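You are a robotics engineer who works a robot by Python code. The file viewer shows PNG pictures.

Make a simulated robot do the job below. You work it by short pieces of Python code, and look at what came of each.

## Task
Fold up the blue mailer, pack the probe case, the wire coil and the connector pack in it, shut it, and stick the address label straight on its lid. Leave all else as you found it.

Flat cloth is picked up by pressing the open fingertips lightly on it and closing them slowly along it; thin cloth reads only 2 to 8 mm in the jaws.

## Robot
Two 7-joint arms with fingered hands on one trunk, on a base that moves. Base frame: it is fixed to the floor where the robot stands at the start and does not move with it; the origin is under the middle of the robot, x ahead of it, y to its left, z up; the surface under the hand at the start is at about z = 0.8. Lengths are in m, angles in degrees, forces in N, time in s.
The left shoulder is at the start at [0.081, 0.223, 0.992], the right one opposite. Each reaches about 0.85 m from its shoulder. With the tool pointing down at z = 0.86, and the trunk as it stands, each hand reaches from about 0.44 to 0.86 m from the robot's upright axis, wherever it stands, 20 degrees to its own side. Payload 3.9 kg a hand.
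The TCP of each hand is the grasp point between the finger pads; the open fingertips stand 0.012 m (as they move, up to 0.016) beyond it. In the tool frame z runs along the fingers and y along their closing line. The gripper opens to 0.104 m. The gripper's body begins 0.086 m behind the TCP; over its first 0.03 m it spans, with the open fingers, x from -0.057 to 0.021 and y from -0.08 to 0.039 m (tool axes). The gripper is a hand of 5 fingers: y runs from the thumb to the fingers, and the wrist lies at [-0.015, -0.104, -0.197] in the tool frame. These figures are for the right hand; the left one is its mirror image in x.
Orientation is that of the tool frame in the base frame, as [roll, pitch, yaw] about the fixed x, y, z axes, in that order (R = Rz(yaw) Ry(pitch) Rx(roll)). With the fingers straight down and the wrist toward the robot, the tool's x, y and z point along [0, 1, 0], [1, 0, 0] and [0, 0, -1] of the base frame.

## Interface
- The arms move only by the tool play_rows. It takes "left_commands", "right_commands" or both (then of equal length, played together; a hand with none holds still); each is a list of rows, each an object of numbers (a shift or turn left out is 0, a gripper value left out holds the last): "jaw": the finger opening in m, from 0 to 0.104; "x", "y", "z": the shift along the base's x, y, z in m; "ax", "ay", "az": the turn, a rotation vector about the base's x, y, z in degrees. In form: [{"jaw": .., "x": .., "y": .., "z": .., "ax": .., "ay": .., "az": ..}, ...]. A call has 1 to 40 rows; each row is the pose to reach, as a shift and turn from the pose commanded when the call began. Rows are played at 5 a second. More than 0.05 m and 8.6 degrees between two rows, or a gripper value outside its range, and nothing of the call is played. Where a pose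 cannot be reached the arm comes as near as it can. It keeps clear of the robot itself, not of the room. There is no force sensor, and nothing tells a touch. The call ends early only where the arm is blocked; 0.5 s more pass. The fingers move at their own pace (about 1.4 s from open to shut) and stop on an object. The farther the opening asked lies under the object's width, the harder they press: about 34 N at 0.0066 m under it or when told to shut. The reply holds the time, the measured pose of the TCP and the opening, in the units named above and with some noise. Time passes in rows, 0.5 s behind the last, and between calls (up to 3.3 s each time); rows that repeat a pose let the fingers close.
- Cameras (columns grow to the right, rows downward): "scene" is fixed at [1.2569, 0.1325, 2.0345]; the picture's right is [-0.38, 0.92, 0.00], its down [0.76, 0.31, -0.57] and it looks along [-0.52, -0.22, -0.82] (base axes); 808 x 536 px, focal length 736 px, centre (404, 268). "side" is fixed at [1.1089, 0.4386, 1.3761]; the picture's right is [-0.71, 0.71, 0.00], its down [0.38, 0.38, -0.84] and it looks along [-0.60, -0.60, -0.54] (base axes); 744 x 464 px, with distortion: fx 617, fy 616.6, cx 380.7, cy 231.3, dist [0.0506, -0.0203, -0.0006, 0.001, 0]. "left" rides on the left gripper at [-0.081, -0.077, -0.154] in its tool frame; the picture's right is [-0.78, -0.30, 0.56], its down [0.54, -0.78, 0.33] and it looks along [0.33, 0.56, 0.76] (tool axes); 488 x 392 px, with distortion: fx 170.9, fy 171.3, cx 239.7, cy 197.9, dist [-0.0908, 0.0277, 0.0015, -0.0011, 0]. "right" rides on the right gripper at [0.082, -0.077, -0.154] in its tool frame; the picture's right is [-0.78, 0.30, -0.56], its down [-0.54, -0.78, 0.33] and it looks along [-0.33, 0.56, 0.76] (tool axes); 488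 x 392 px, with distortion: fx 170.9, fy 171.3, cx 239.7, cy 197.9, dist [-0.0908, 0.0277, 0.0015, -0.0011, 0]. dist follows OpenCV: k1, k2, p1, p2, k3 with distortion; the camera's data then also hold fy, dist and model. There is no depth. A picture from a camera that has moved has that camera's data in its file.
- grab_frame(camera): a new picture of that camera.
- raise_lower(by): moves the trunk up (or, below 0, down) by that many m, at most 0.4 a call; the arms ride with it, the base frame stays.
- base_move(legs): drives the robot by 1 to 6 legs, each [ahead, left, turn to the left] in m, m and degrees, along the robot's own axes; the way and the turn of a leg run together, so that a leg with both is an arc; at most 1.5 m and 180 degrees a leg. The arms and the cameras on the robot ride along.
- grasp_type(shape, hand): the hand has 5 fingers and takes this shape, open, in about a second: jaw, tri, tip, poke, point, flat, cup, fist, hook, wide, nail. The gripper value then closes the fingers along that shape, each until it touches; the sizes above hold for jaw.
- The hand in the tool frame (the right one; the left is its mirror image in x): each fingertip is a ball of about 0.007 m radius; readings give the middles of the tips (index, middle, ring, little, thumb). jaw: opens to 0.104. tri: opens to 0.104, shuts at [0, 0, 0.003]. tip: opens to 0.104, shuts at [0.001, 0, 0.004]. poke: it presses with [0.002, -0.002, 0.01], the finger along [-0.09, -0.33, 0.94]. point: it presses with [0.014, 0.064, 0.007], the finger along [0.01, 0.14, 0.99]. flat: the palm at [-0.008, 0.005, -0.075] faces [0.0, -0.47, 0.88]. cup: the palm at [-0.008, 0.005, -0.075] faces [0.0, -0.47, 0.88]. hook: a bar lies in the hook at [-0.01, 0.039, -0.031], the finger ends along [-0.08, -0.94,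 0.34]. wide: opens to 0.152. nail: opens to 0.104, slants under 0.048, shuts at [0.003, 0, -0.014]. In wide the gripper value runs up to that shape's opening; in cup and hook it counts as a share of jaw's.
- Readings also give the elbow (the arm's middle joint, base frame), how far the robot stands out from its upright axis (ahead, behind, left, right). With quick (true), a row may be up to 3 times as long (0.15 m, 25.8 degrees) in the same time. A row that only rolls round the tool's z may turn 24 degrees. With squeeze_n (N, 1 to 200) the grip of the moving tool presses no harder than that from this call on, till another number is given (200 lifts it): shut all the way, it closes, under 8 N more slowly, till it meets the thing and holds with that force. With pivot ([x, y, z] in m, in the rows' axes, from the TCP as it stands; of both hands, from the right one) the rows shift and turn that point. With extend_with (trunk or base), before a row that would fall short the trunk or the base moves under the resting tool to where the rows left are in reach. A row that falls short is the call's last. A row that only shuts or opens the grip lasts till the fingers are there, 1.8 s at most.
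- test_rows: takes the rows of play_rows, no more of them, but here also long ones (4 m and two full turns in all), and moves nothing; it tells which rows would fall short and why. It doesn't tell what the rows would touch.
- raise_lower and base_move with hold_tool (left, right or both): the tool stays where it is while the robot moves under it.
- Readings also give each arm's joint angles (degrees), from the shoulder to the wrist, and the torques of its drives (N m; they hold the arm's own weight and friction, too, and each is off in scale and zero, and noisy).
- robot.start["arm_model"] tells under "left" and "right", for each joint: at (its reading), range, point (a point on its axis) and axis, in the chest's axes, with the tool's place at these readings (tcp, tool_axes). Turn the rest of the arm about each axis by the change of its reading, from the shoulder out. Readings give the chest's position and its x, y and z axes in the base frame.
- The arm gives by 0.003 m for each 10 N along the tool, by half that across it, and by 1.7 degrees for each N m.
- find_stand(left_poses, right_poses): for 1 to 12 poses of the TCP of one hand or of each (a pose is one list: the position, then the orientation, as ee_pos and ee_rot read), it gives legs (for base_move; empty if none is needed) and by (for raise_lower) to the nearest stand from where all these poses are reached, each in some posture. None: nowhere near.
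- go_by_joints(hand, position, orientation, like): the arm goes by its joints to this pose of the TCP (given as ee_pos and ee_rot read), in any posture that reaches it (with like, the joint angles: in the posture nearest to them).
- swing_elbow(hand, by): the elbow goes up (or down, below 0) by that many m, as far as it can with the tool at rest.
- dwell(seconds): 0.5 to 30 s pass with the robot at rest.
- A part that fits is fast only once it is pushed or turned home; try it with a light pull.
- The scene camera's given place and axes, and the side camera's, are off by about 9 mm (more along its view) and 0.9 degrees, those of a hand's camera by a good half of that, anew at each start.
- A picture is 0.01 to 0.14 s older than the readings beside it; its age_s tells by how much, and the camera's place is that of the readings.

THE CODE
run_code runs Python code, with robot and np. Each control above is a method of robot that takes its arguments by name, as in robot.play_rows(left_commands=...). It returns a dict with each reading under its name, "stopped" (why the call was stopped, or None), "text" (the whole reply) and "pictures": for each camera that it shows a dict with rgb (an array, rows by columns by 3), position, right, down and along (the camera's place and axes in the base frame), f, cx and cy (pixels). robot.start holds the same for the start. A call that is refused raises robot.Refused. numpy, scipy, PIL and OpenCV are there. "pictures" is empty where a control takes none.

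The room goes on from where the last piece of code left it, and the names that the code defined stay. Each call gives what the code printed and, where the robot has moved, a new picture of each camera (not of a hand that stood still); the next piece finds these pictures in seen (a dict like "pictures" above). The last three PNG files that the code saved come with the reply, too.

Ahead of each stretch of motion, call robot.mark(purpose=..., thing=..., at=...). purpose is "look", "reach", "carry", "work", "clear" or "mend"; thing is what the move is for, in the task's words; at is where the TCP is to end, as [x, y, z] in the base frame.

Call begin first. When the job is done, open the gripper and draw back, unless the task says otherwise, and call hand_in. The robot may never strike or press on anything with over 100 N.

Request:
begin()

```text
The code runs in /workdir/runs/start0.
time: 0.0
left_ee_pos: [0.4575, 0.2706, 0.9879]
left_ee_rot: [-179.9, 0.1, 90.1]
left_grip_width: 0.1034
left_shape: jaw
left_fingertips: [[-0.0057, 0.0586, 0.0032], [0.011, 0.0593, 0.0048], [0.0277, 0.0602, 0.0], [0.043, 0.0569, -0.0189], [0.0004, -0.0591, 0.0024]]
left_joint angles: [94.2, 55.5, -32.9, 122.6, 75.9, -115.3, 51.2]
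left_joint torques: [9.05, 0.94, 4.26, -0.96, -0.76, 0.41, -0.03]
left_elbow: [0.2747, 0.4875, 0.9764]
right_ee_pos: [0.564, -0.1224, 1.0755]
right_ee_rot: [-179.9, 0.0, 90.0]
right_grip_width: 0.1035
right_shape: jaw
right_fingertips: [[0.0059, 0.0573, 0.0024], [-0.0116, 0.0594, 0.0041], [-0.0274, 0.0586, -0.0008], [-0.0428, 0.057, -0.0191], [-0.0003, -0.0587, 0.002]]
right_joint angles: [122.0, 27.6, -60.9, 88.9, -108.6, 108.5, -126.2]
right_joint torques: [16.91, -1.72, 6.54, 0.45, -0.26, -0.43, -0.17]
right_elbow: [0.3627, -0.3582, 1.0922]
trunk travel left (down, up): [-0.125, 0.266]
robot x, y, heading: [0.001, -0.001, -0.1]
stands out: [0.64, 0.439, 0.568, 0.437]
chest position: [0.0452, 0.0025, 1.0024]
chest axes: [[0.9679, -0.0002, -0.2513], [0.0, 1.0, -0.0008], [0.2513, 0.0008, 0.9679]]
at 0 s; pictures: scene, right, left, side
```

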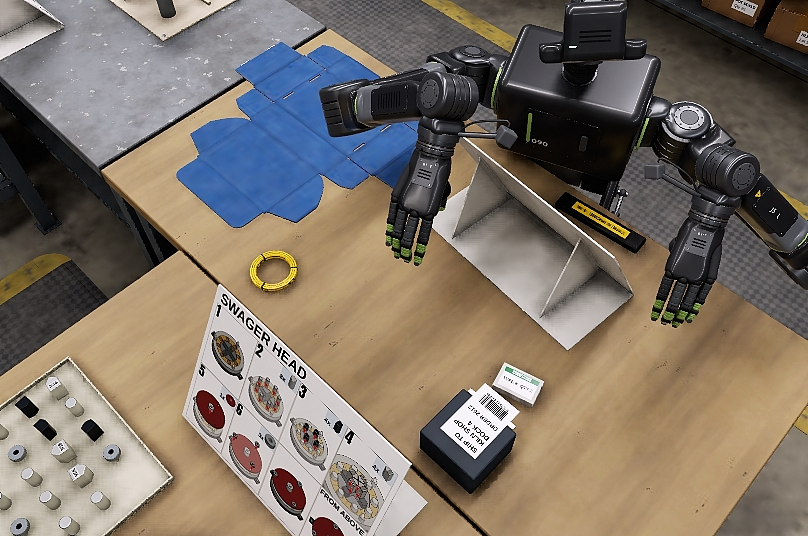

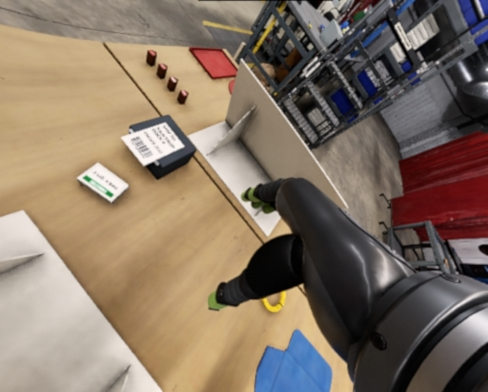

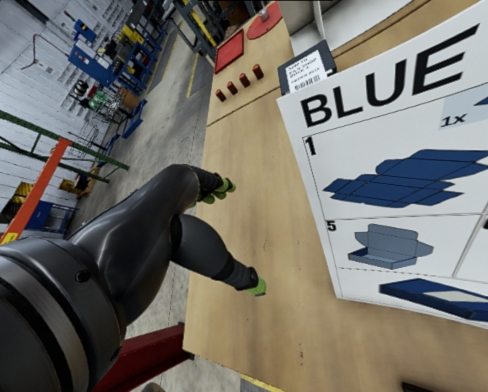

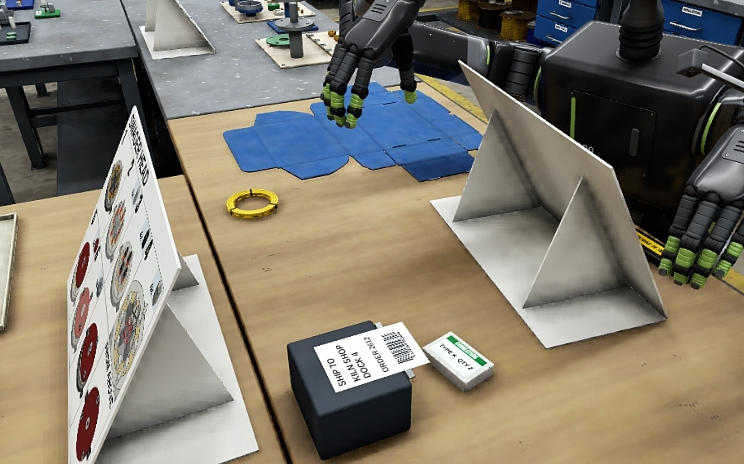

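```python
import numpy as np, cv2, json
from PIL import Image
print(robot.start.keys())
for k,v in robot.start.items():
    if k not in('pictures','text'): print(k, v)
P=robot.start['pictures']
for k,v in P.items():
    print(k,{a:(b if a!='rgb' else b.shape) for a,b in v.items()})
def save(img,name,s=2,crop=None):
    if crop: img=img[crop[1]:crop[3],crop[0]:crop[2]]
    Image.fromarray(img).resize((int(img.shape[1]*s),int(img.shape[0]*s)),Image.LANCZOS).save(name)
save(P['scene']['rgb'],'a.png',4,(150,20,450,310))
save(P['left']['rgb'],'b.png',4,(250,0,488,392))
save(P['side']['rgb'],'c.png',4,(200,60,520,240))
print([m for m in dir(robot) if not m.startswith('_')])
```

```text
dict_keys(['stopped', 'text', 'time', 'left_ee_pos', 'left_ee_rot', 'left_grip_width', 'left_shape', 'left_fingertips', 'left_joint angles', 'left_joint torques', 'left_elbow', 'right_ee_pos', 'right_ee_rot', 'right_grip_width', 'right_shape', 'right_fingertips', 'right_joint angles', 'right_joint torques', 'right_elbow', 'trunk travel left (down, up)', 'robot x, y, heading', 'stands out', 'chest position', 'chest axes', 'pictures', 'arm_model'])
stopped None
time 0.0
left_ee_pos [0.4575, 0.2706, 0.9879]
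left_ee_rot [-179.9, 0.1, 90.1]
left_grip_width 0.1034
left_shape jaw
left_fingertips [[-0.0057, 0.0586, 0.0032], [0.011, 0.0593, 0.0048], [0.0277, 0.0602, 0.0], [0.043, 0.0569, -0.0189], [0.0004, -0.0591, 0.0024]]
left_joint angles [94.2, 55.5, -32.9, 122.6, 75.9, -115.3, 51.2]
left_joint torques [9.05, 0.94, 4.26, -0.96, -0.76, 0.41, -0.03]
left_elbow [0.2747, 0.4875, 0.9764]
right_ee_pos [0.564, -0.1224, 1.0755]
right_ee_rot [-179.9, 0.0, 90.0]
right_grip_width 0.1035
right_shape jaw
right_fingertips [[0.0059, 0.0573, 0.0024], [-0.0116, 0.0594, 0.0041], [-0.0274, 0.0586, -0.0008], [-0.0428, 0.057, -0.0191], [-0.0003, -0.0587, 0.002]]
right_joint angles [122.0, 27.6, -60.9, 88.9, -108.6, 108.5, -126.2]
right_joint torques [16.91, -1.72, 6.54, 0.45, -0.26, -0.43, -0.17]
right_elbow [0.3627, -0.3582, 1.0922]
trunk travel left (down, up) [-0.125, 0.266]
robot x, y, heading [0.001, -0.001, -0.1]
stands out [0.64, 0.439, 0.568, 0.437]
chest position [0.0452, 0.0025, 1.0024]
chest axes [[0.9679, -0.0002, -0.2513], [0.0, 1.0, -0.0008], [0.2513, 0.0008, 0.9679]]
arm_model {'left': {'at': [94.24, 55.54, -32.95, 122.65, 75.94, -115.29, 51.18], 'range': [[-66.0, 170.0], [-23.0, 147.0], [-147.0, 147.0], [2.0, 144.0], [-164.0, 164.0], [-115.0, 115.0], [-172.0, 172.0]], 'point': [[0.0373, 0.1527, 0.0003], [0.0373, 0.2222, 0.0003], [0.0927, 0.3033, 0.0047], [0.2297, 0.4862, 0.0322], [0.2451, 0.4286, 0.1109], [0.2488, 0.2837, 0.2568], [0.2919, 0.2838, 0.2227]], 'axis': [[0.0002, -1.0, -0.0008], [-0.0766, -0.0008, 0.9971], [-0.564, -0.8246, -0.044], [0.7316, -0.4743, -0.4897], [-0.0182, 0.7045, -0.7095], [-0.4833, -0.6274, -0.6106], [-0.7836, -0.001, 0.6212]], 'slides': [False, False, False, False, False, False, False], 'tcp': [0.3996, 0.2689, 0.0923], 'tool_axes': [[-0.0011, 1.0, 0.0001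], [0.9677, 0.0011, 0.252], [0.252, 0.0004, -0.9677]]}, 'right': {'at': [121.99, 27.65, -60.92, 88.9, -108.56, 108.49, -126.23], 'range': [[-66.0, 170.0], [-23.0, 147.0], [-147.0, 147.0], [2.0, 144.0], [-164.0, 164.0], [-115.0, 115.0], [-172.0, 172.0]], 'point': [[0.0373, -0.1543, 0.0], [0.0374, -0.2239, 0.0], [0.1111, -0.2695, 0.0463], [0.2848, -0.3605, 0.1668], [0.3094, -0.2961, 0.2376], [0.3298, -0.1389, 0.3685], [0.3729, -0.1388, 0.3344]], 'axis': [[0.0002, -1.0, -0.0008], [0.5319, 0.0008, -0.8468], [0.7502, -0.4643, 0.4708], [-0.6558, -0.4312, 0.6197], [0.0991, 0.7646, 0.6369], [-0.5007, 0.5914, -0.6321], [0.7841, 0.0006, -0.6206]], 'slides': [False, False, False, False, False, False, False], 'tcp': [0.4807, -0.1237, 0.2041], 'tool_axes': [[-0.0002, 1.0, 0.0007], [0.9675, 0.0, 0.2527], [0.2527, 0.0007, -0.9675]]}}
scene {'position': array([1.2569, 0.1325, 2.0345]), 'right': array([-0.3823,  0.924 ,  0.    ]), 'down': array([ 0.7611,  0.3149, -0.567 ]), 'along': array([-0.524 , -0.2168, -0.8237]), 'f': 736.3, 'cx': 404.0, 'cy': 268.0, 'age_s': 0.041, 'rgb': (536, 808, 3)}
right {'position': array([ 0.486 , -0.0408,  1.2305]), 'right': array([ 0.2967, -0.7756,  0.5571]), 'down': array([-0.778 , -0.5346, -0.3301]), 'along': array([ 0.5538, -0.3355, -0.7621]), 'f': 170.9, 'cx': 239.7, 'cy': 197.9, 'fy': 171.3, 'dist': array([-0.0908,  0.0277,  0.0015, -0.0011,  0.    ]), 'model': 'radial', 'age_s': 0.047, 'rgb': (392, 488, 3)}
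left {'position': array([0.3809, 0.1892, 1.1436]), 'right': array([-0.2964, -0.7768, -0.5556]), 'down': array([-0.7785,  0.5335, -0.3307]), 'along': array([ 0.5533,  0.3346, -0.7629]), 'f': 170.9, 'cx': 239.7, 'cy': 197.9, 'fy': 171.3, 'dist': array([-0.0908,  0.0277,  0.0015, -0.0011,  0.    ]), 'model': 'radial', 'age_s': 0.037, 'rgb': (392, 488, 3)}
side {'position': array([1.1089, 0.4386, 1.3761]), 'right': array([-0.7085,  0.7057,  0.    ]), 'down': array([ 0.3782,  0.3797, -0.8443]), 'along': array([-0.5958, -0.5982, -0.5359]), 'f': 617.0, 'cx': 380.7, 'cy': 231.3, 'fy': 616.6, 'dist': array([ 0.0506, -0.0203, -0.0006,  0.001 ,  0.    ]), 'model': 'radial', 'age_s': 0.016, 'rgb': (464, 744, 3)}
['Refused', 'start']
at 0 s; pictures: a.png, b.png, c.png
```

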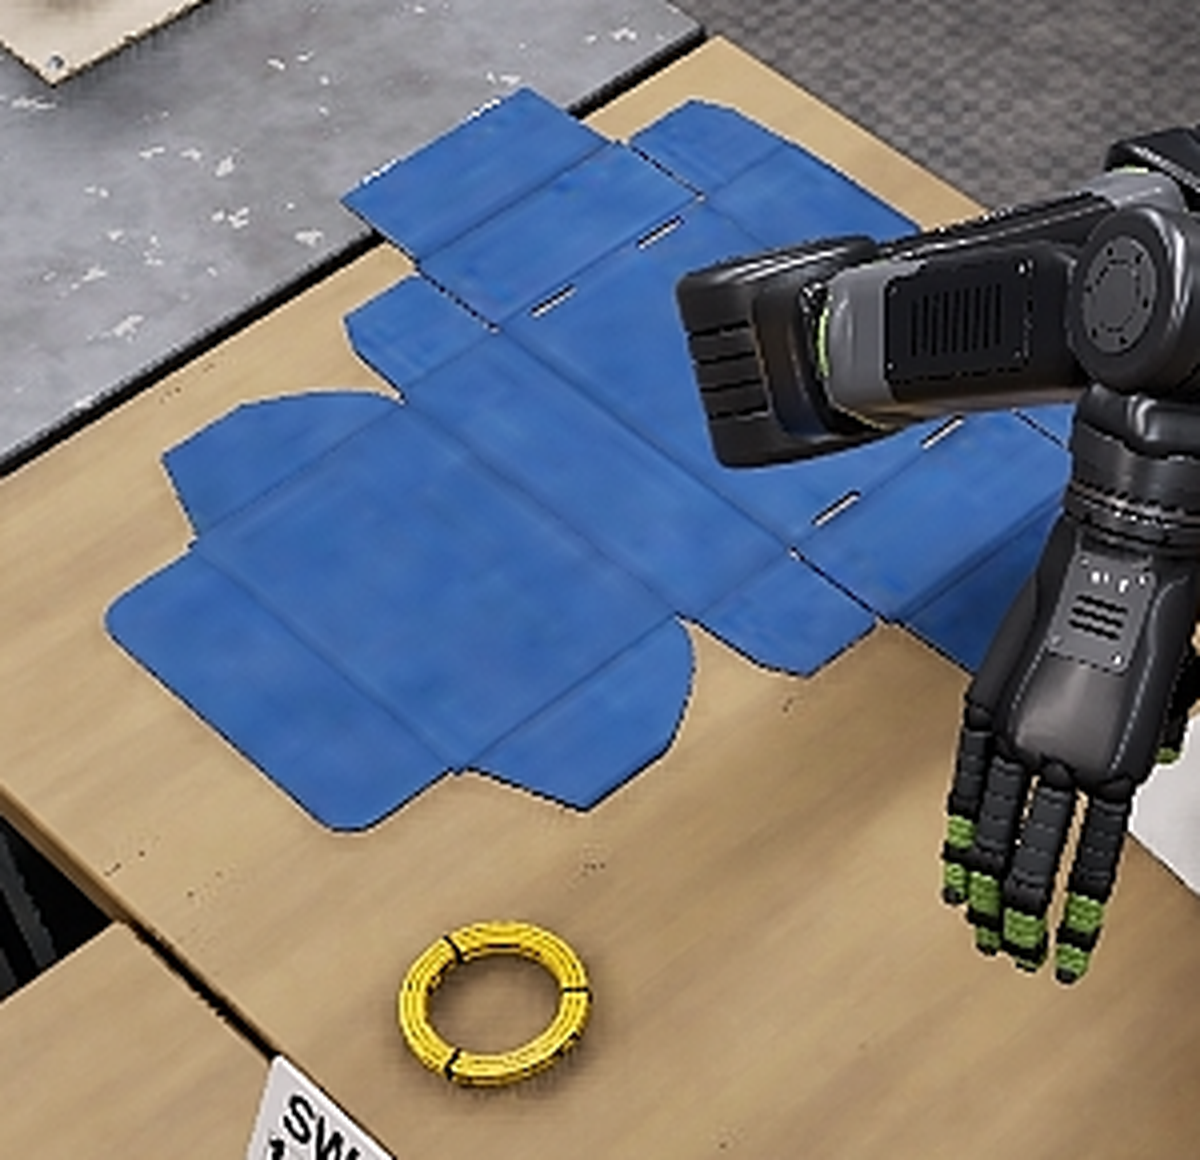

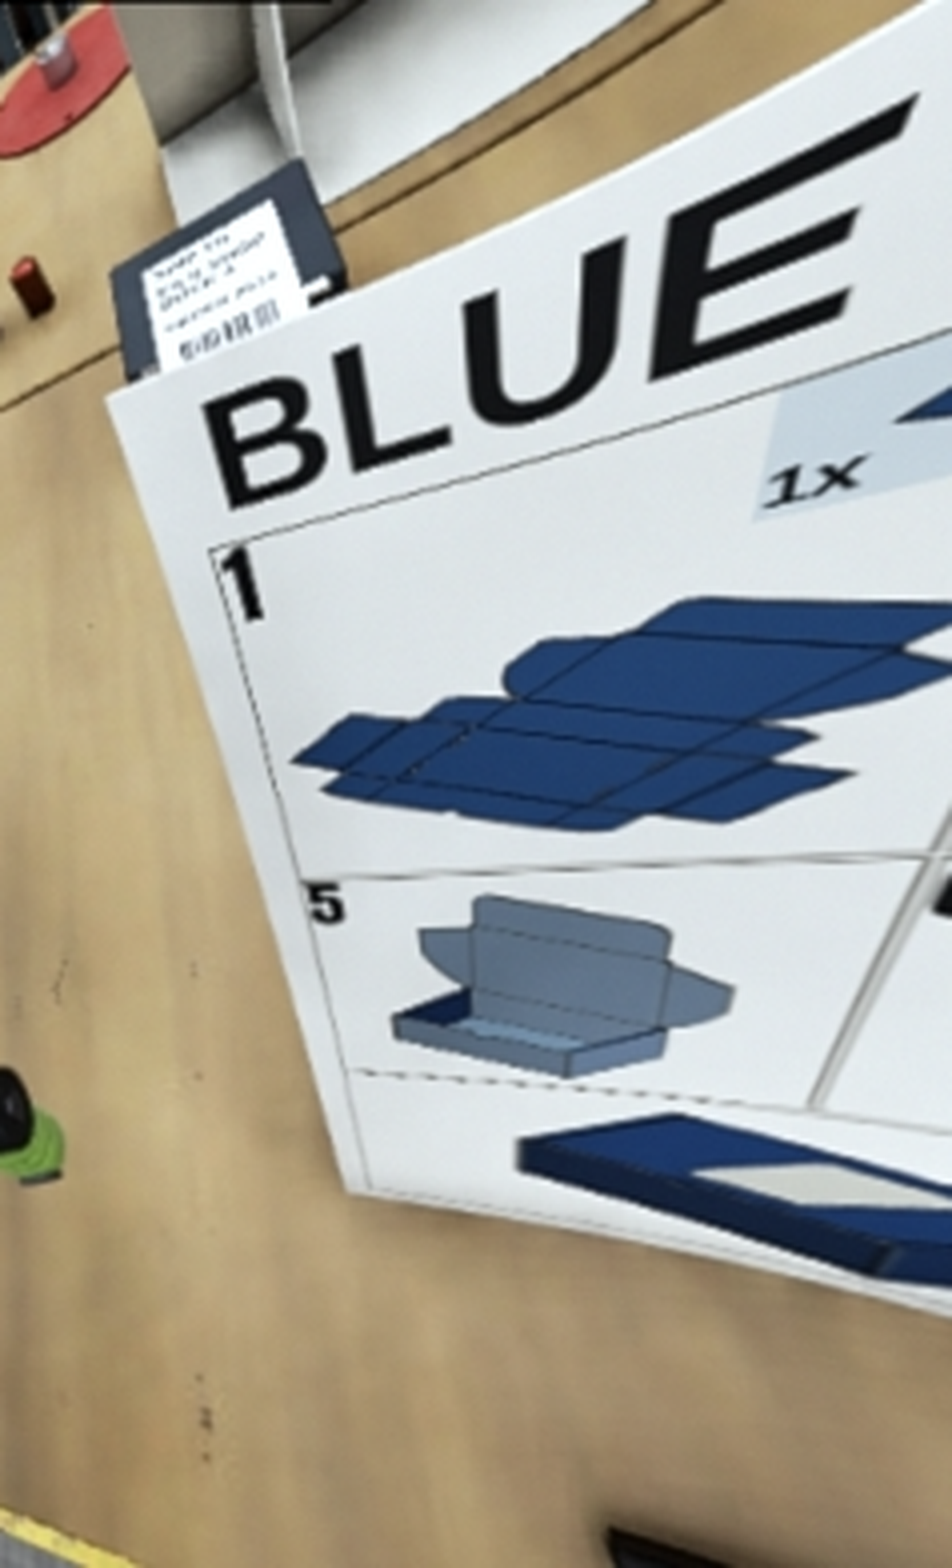

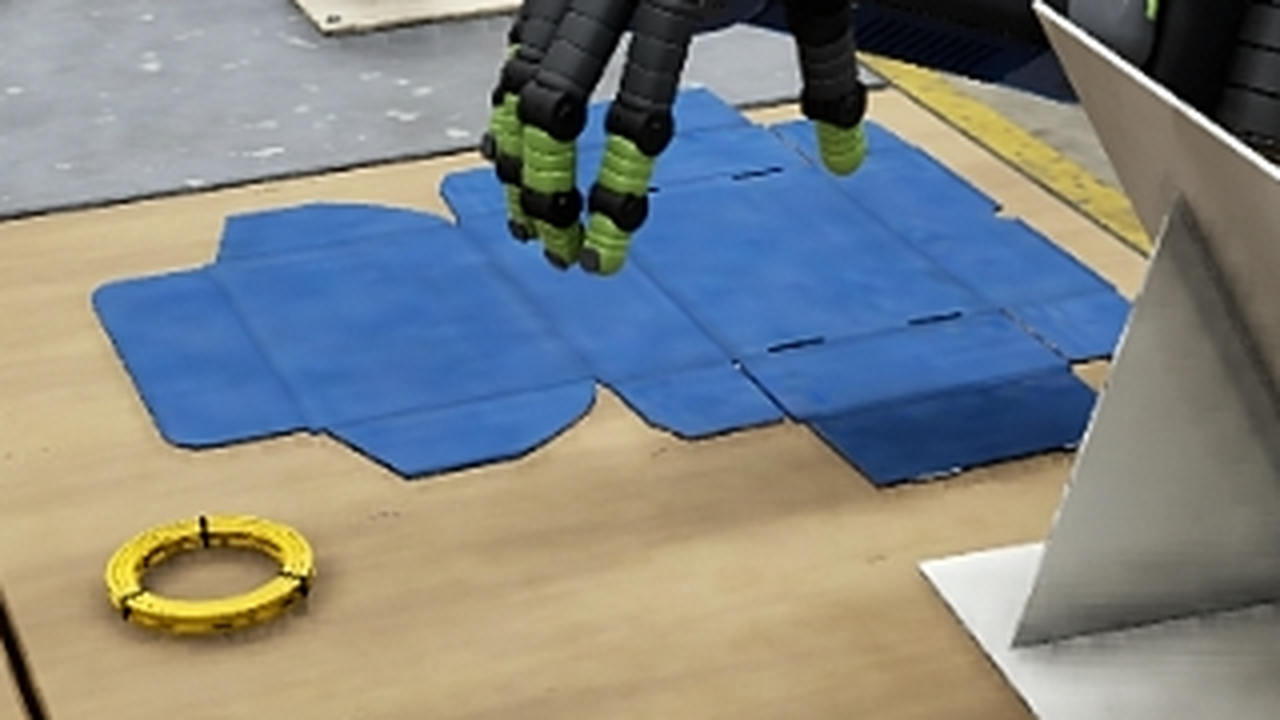

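```python
from scipy.spatial.transform import Rotation as Rot
def Kmat(c): return np.array([[c['f'],0,c['cx']],[0,c.get('fy',c['f']),c['cy']],[0,0,1.]])
def Dv(c): return np.array(c.get('dist',np.zeros(5)),float)
def Rc(c): 
    R=np.array([c['right'],c['down'],c['along']],float); u,s,vt=np.linalg.svd(R); return u@vt
def proj(c,X):
    X=np.atleast_2d(np.array(X,float)); Y=(X-c['position'])@Rc(c).T
    x=Y[:,0]/Y[:,2]; y=Y[:,1]/Y[:,2]; k1,k2,p1,p2,k3=Dv(c); r2=x*x+y*y
    f=1+k1*r2+k2*r2*r2+k3*r2**3
    xd=x*f+2*p1*x*y+p2*(r2+2*x*x); yd=y*f+p1*(r2+2*y*y)+2*p2*x*y
    K=Kmat(c); uv=np.stack([K[0,0]*xd+K[0,2],K[1,1]*yd+K[1,2]],1)
    uv[(Y[:,2]<=0)|(r2>6)]=-1000
    return uv
def ray(c,uv):
    uv=np.array(uv,float).reshape(-1,1,2)
    n=cv2.undistortPointsIter(uv,Kmat(c),Dv(c),None,None,(cv2.TERM_CRITERIA_COUNT|cv2.TERM_CRITERIA_EPS,100,1e-9)).reshape(-1,2)
    d=np.c_[n,np.ones(len(n))]@Rc(c); return d/np.linalg.norm(d,axis=1,keepdims=True)
def onz(c,uv,z):
    d=ray(c,uv); t=(z-c['position'][2])/d[:,2]; return c['position']+d*t[:,None]
def tri(obs):
    A=np.zeros((3,3));b=np.zeros(3)
    for c,uv in obs:
        d=ray(c,uv)[0]; M=np.eye(3)-np.outer(d,d); A+=M; b+=M@c['position']
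    X=np.linalg.solve(A,b); return X,[np.round(proj(c,X)[0]-uv,1) for c,uv in obs]
def topview(c,x0,x1,y0,y1,z,res=0.001,grid=0.05):
    xs=np.arange(x1,x0,-res); ys=np.arange(y1,y0,-res)
    X,Y=np.meshgrid(xs,ys,indexing='ij')
    uv=proj(c,np.stack([X.ravel(),Y.ravel(),np.full(X.size,z)],1)).reshape(*X.shape,2).astype(np.float32)
    im=cv2.remap(c['rgb'],uv[...,0],uv[...,1],cv2.INTER_CUBIC)
    if grid:
        for x in np.arange(np.ceil(x0/grid)*grid,x1,grid):
            r=int(round((x1-x)/res)); cv2.line(im,(0,r),(12,r),(255,0,0),1); cv2.putText(im,'%.2f'%x,(14,r+4),0,0.4,(255,0,0),1)
            for y in np.arange(np.ceil(y0/grid)*grid,y1,grid):
                cv2.circle(im,(int(round((y1-y)/res)),r),1,(255,0,0),-1)
        for y in np.arange(np.ceil(y0/grid)*grid,y1,grid):
            q=int(round((y1-y)/res)); cv2.line(im,(q,0),(q,12),(255,0,0),1); cv2.putText(im,'%.2f'%y,(q-16,24),0,0.4,(255,0,0),1)
    return im
S0=P['scene'];D0=P['side']
def sc(u,v): return (150+(u+.5)/4-.5,20+(v+.5)/4-.5)
def sd(u,v): return (200+(u+.5)/4-.5,60+(v+.5)/4-.5)
for a,b in [((586,810),(408,478)),((163,457),(227,216)),((680,616),(598,381)),((793,552),(737,363)),((808,677),(690,439)),((720,35),(893,87))]:
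    print(tri([(S0,sc(*a)),(D0,sd(*b))]))
Image.fromarray(topview(S0,0.1,1.0,-0.8,0.55,0.8)).save('a.png')
Image.fromarray(topview(D0,0.1,1.0,-0.8,0.55,0.8)).save('b.png')
```

```text
(array([ 0.45116256, -0.44687001,  0.80509124]), [array([ 0.6, -0.6]), array([-0.8,  0.4])])
(array([ 0.3153249 , -0.79090362,  0.80747063]), [array([ 0.5, -0.5]), array([-0.6,  0.3])])
(array([ 0.31053312, -0.46061477,  0.80659847]), [array([ 0.5, -0.5]), array([-0.7,  0.4])])
(array([ 0.24391127, -0.42229464,  0.80786484]), [array([ 0.6, -0.5]), array([-0.7,  0.3])])
(array([ 0.32420935, -0.37604977,  0.80714458]), [array([ 0.5, -0.5]), array([-0.7,  0.4])])
(array([-0.14712442, -0.65778801,  0.81031695]), [array([-0.,  0.]), array([ 0., -0.])])
at 0 s; pictures: a.png, b.png
```

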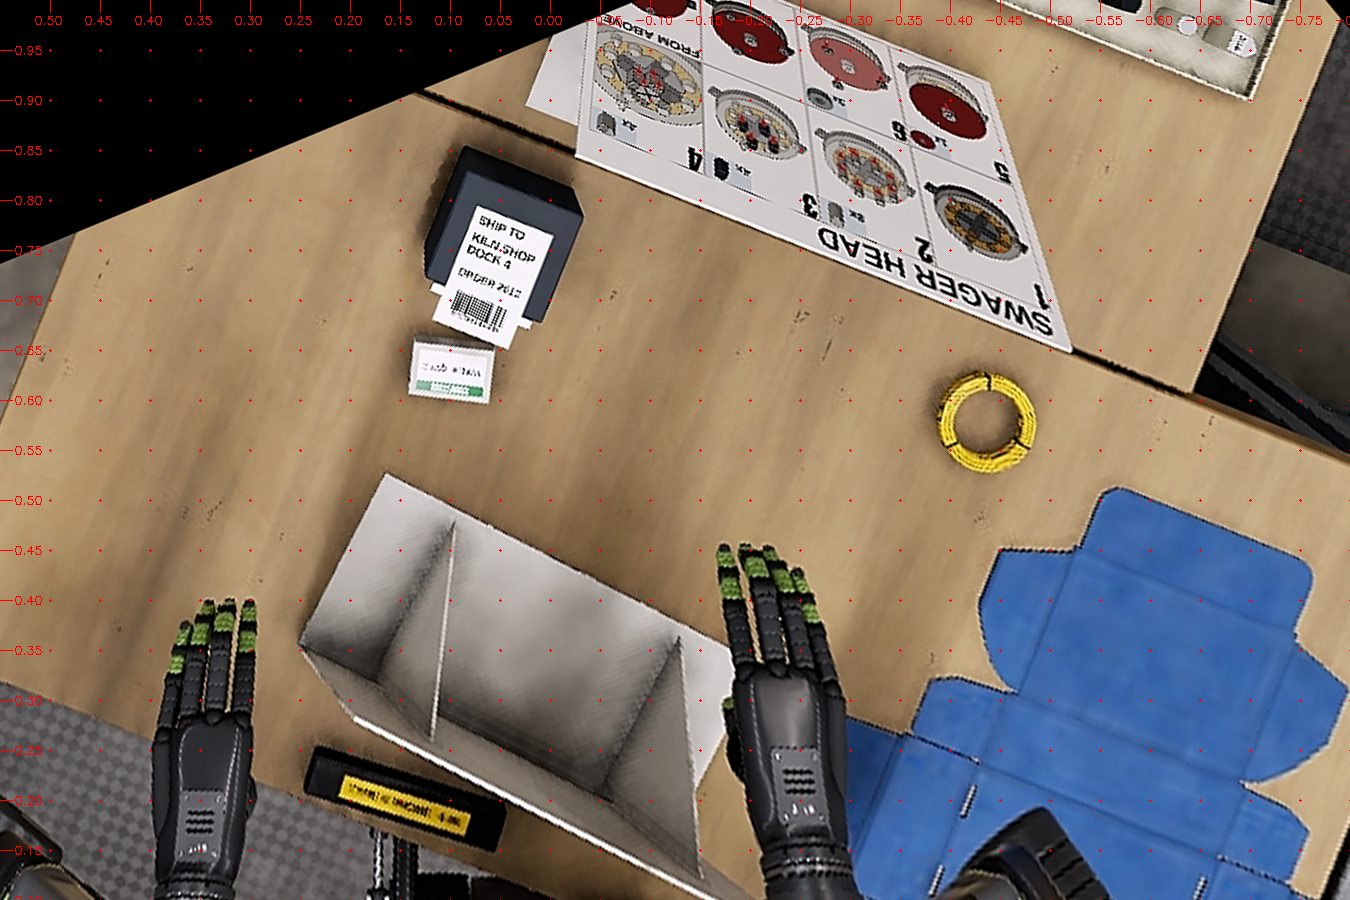

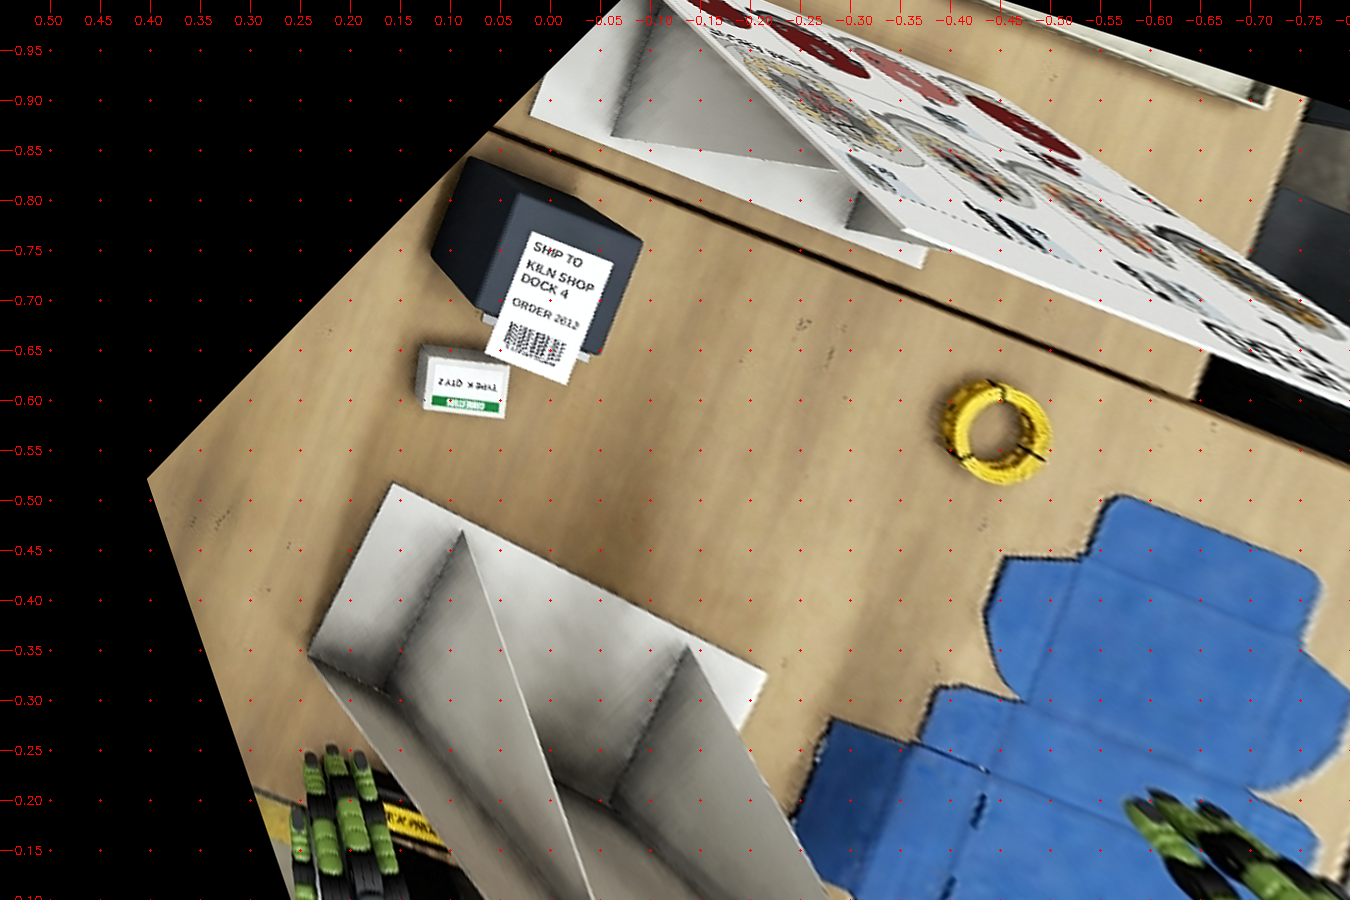

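```python
Image.fromarray(topview(S0,-0.3,0.7,-1.0,-0.1,0.805,res=0.0008)).save('a.png')
Image.fromarray(topview(D0,-0.3,0.7,-1.0,-0.1,0.805,res=0.0008)).save('b.png')
save(S0['rgb'],'c.png',3,(420,0,808,400))
```

```text
at 0 s; pictures: a.png, b.png, c.png
```

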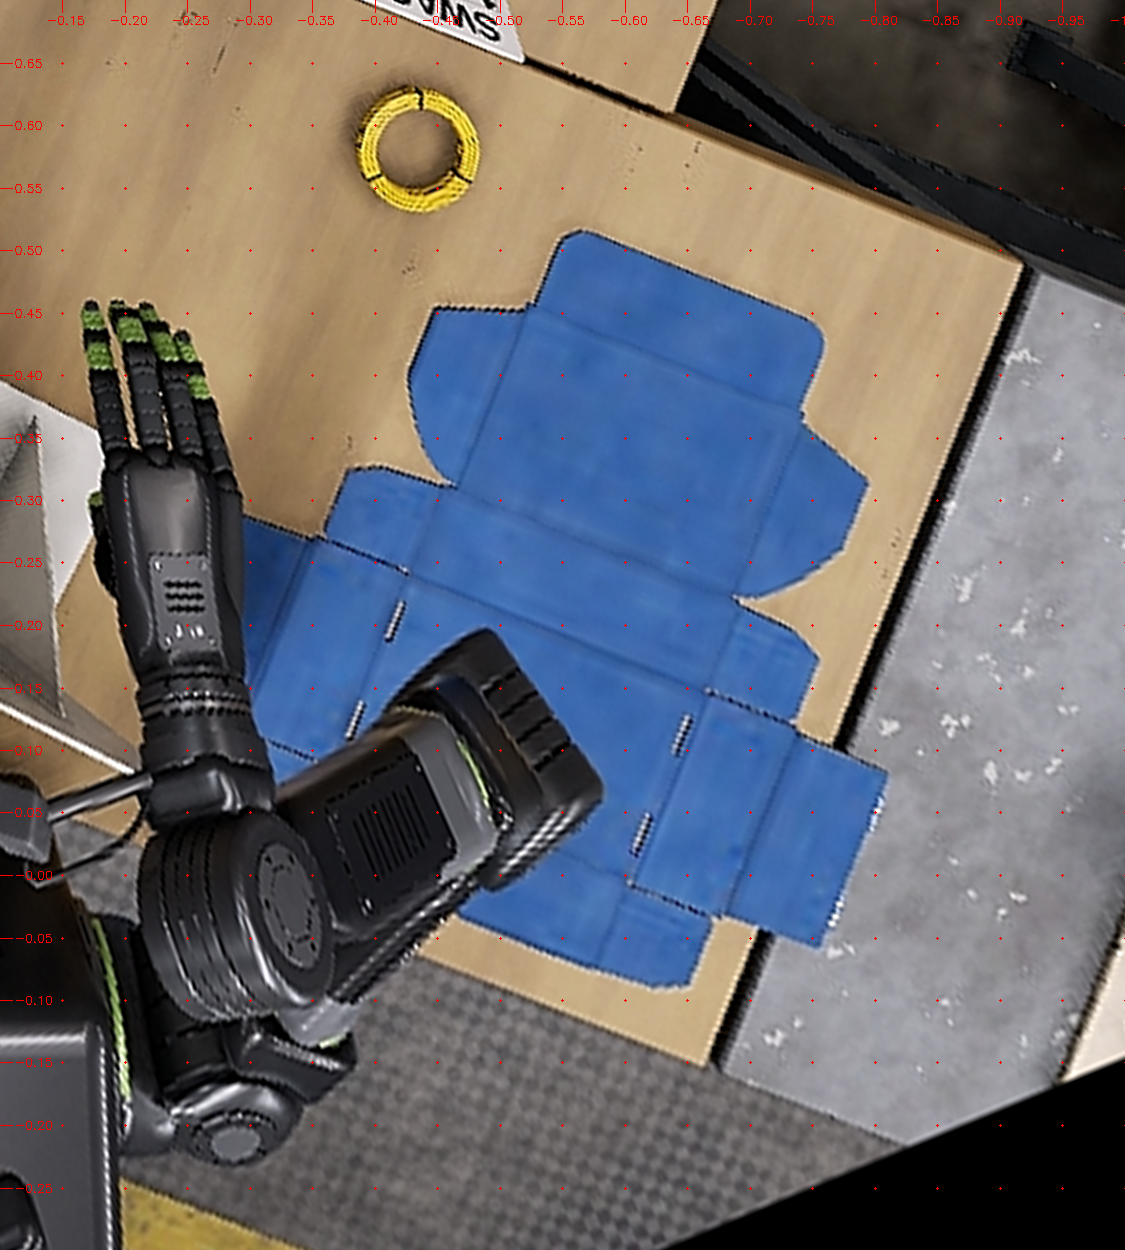

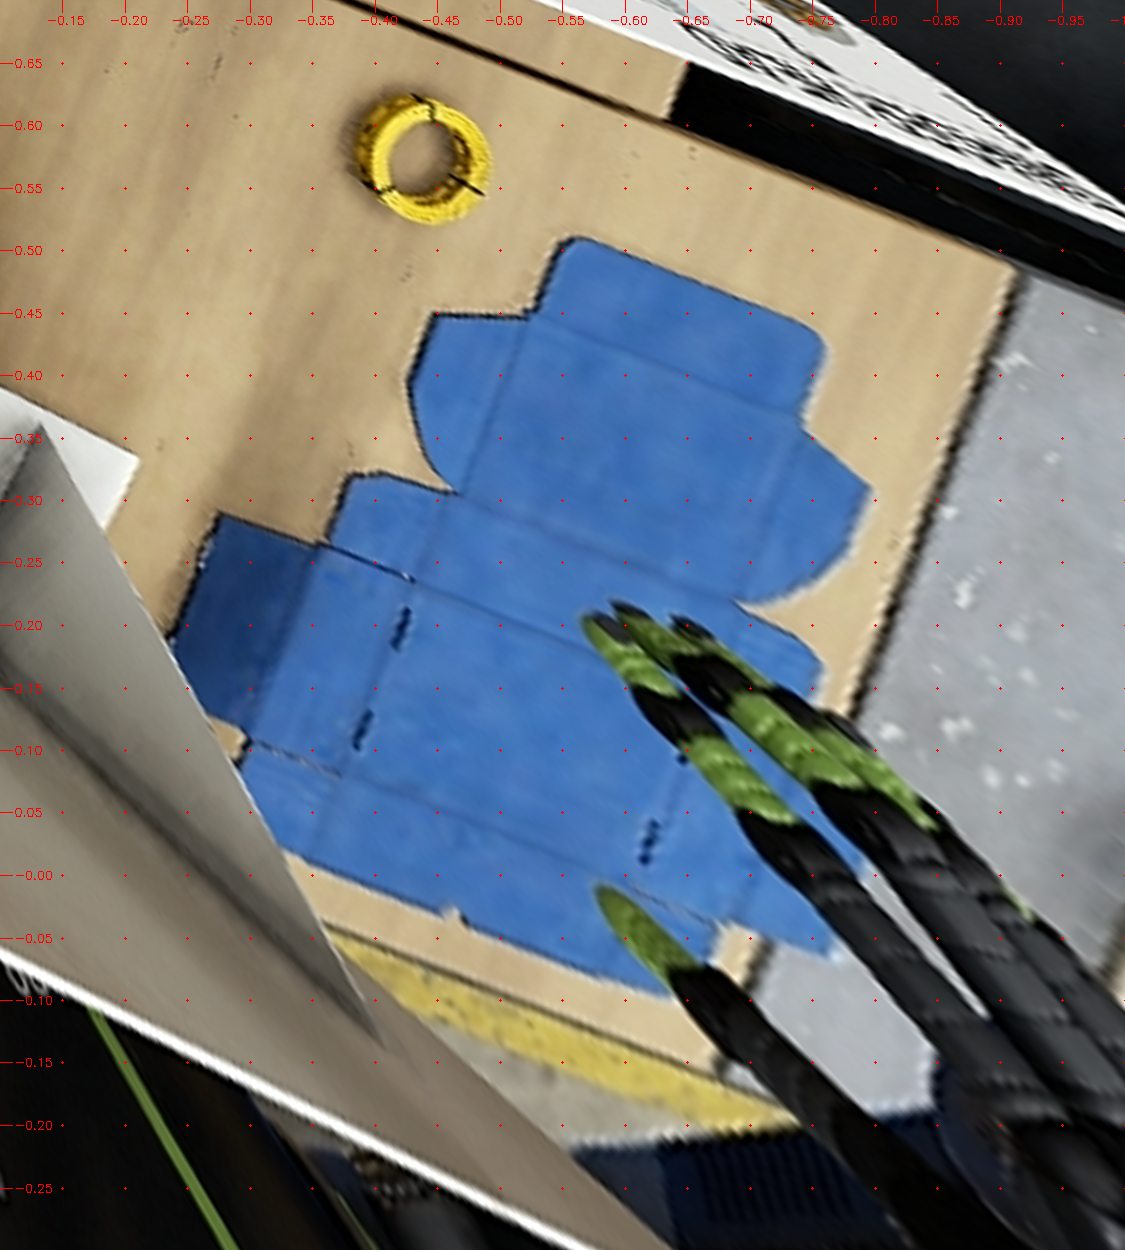

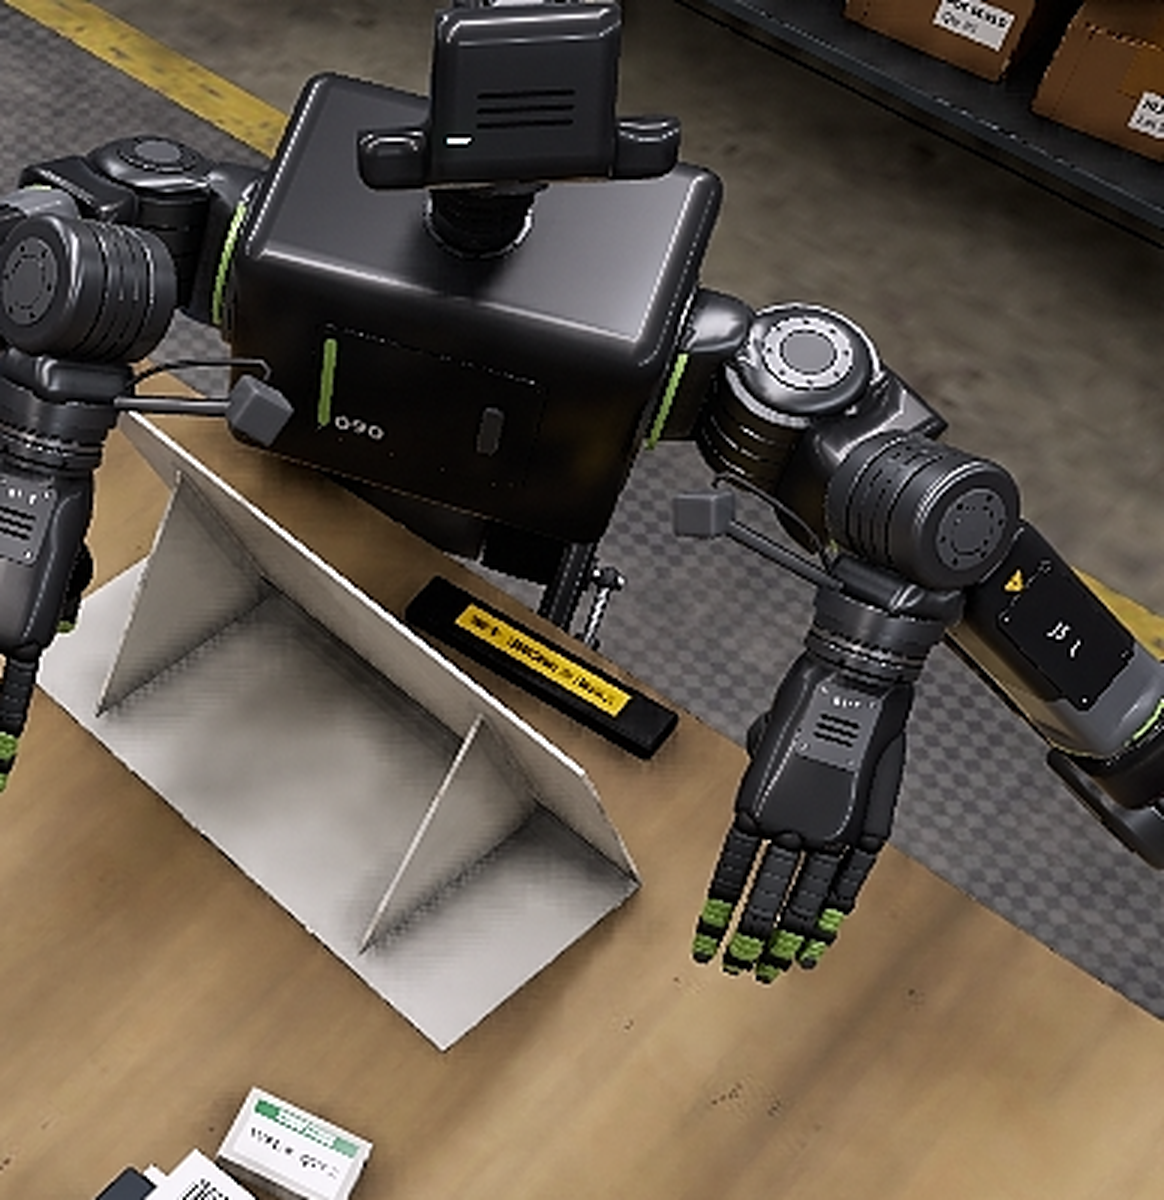

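```python
L0=P['left'];R0=P['right']
def s3(u,v): return (420+(u+.5)/3-.5,(v+.5)/3-.5)
print('card TL',tri([(S0,s3(584,772)),(D0,(612,168)),(L0,(276.5,99))]))
print('card TR',tri([(S0,s3(122,413)),(D0,(460,61))]))
print('card BL',tri([(S0,s3(640,885)),(D0,(666,319)),(L0,(336,298))]))
print('card foot',tri([(S0,s3(444,1050)),(D0,(546,348)),(R0,(23,210))]))
print('card foot R',onz(D0,(430,201),0.805))
print('R flap near',tri([(S0,sc(525,88)),(D0,sd(706,88))]))
print('R flap far',onz(S0,sc(343,203),0.805),'L flap far',onz(D0,sd(878,487),0.805),onz(D0,sd(878,487),0.82))
save(R0['rgb'],'a.png',5,(200,250,400,392))
save(D0['rgb'],'b.png',4,(270,300,520,464))
save(S0['rgb'],'c.png',5,(400,340,570,510))
```

```text
card TL (array([0.48883367, 0.17802023, 1.06514264]), [array([-2.8, -1.7]), array([-1.7, -0.4]), array([-7.8,  7.1])])
card TR (array([ 0.3655128 , -0.132568  ,  1.09319608]), [array([-2. ,  1.4]), array([ 2.7, -1.3])])
card BL (array([0.35590148, 0.24638539, 0.80388253]), [array([-2.4, -2.5]), array([0.1, 2. ]), array([-3.2, -0. ])])
card foot (array([0.51456392, 0.15832842, 0.79004341]), [array([-2.8, -3.9]), array([0.5, 4.6]), array([-2.3, -2.3])])
card foot R [[ 0.33393847 -0.20878057  0.805     ]]
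R flap near (array([-0.05563708, -0.75093383,  0.80845784]), [array([ 0.5, -0.5]), array([-0.6,  0.3])])
R flap far [[ 0.08379222 -0.80666677  0.805     ]] L flap far [[ 0.29000386 -0.27588388  0.805     ]] [[ 0.31151225 -0.25711789  0.82      ]]
at 0 s; pictures: a.png, b.png, c.png
```

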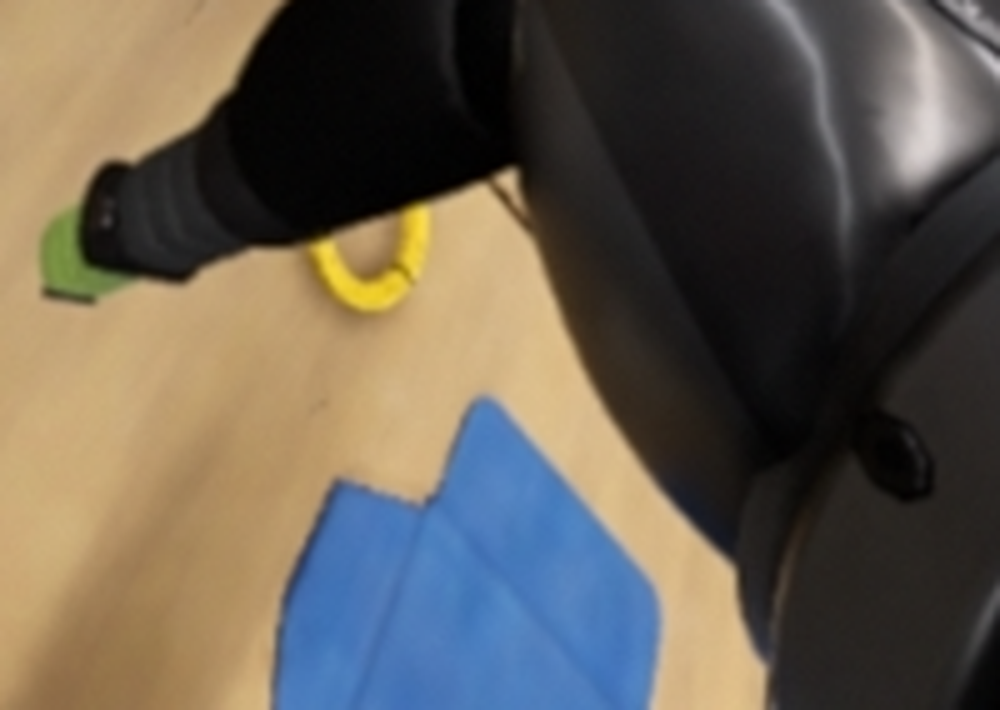

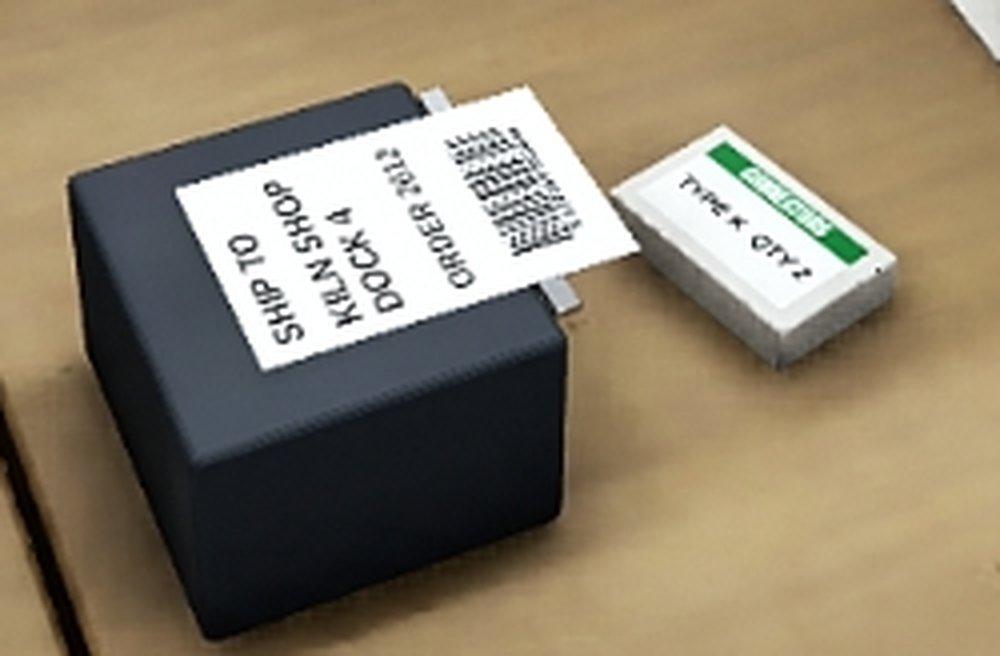

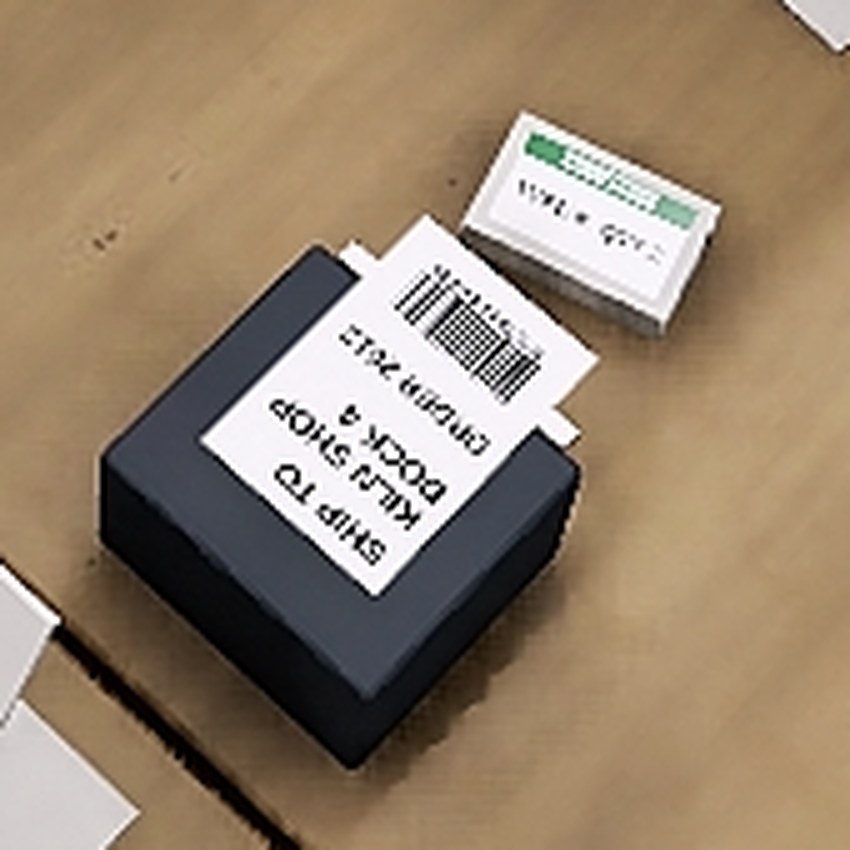

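```python
def s4(u,v): return sc(u,v)
print('grey speck',tri([(S0,sc(308,236)),(D0,sd(268,152))]))
print('grey speck2',tri([(S0,sc(57,80)),(D0,sd(330,30))]))
TH=np.radians(-21.3); O=np.array([0.117,-0.517,0.803])
def Rz(a): 
    a=np.radians(a); return np.array([[np.cos(a),-np.sin(a),0],[np.sin(a),np.cos(a),0],[0,0,1]])
def Rx(a): return Rot.from_euler('x',a,degrees=True).as_matrix()
def Ry(a): return Rot.from_euler('y',a,degrees=True).as_matrix()
RM=Rz(-21.3)
def W(p): return O+np.array(p,float)@RM.T
def M(p): return (np.array(p,float)-O)@RM
def pose(p,yaw=0): return list(np.round(W(p),4))+[180,0,90-21.3+yaw]
print(robot.find_stand(left_poses=[pose([-0.13,0.1,0.01]),pose([0.1,0.1,0.01]),pose([0,0.25,0.01]),pose([0.25,0.1,0.01])],right_poses=[pose([-0.13,-0.1,0.01]),pose([0.1,-0.1,0.01]),pose([0,-0.25,0.01]),pose([0.25,-0.1,0.01])])['text'])
print(M([[0.489,0.178,1.065],[0.3655,-0.1326,1.093],[0.356,0.246,0.804],[0.334,-0.209,0.805],[0,0,0.8]]))
save(S0['rgb'],'a.png',4,(0,0,260,200))
save(D0['rgb'],'b.png',4,(130,0,450,150))
```

```text
grey speck (array([ 0.24802684, -0.7564961 ,  0.87299556]), [array([-13.8,  18.6]), array([ 17.6, -12.9])])
grey speck2 (array([ 0.05371822, -1.03148966,  0.80987707]), [array([ 0.5, -0.5]), array([-0.5,  0.3])])
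legs: [[-0.225, -0.375, 0.0], [0.0, 0.0, -15.0]]
by: 0.2
[[ 0.09412953  0.78265486  0.262     ]
 [ 0.0918915   0.44841004  0.29      ]
 [-0.05448649  0.79769745  0.001     ]
 [ 0.09029562  0.36578642  0.002     ]
 [-0.29680876  0.43918397 -0.003     ]]
at 0 s; pictures: scene, side, a.png, b.png
```

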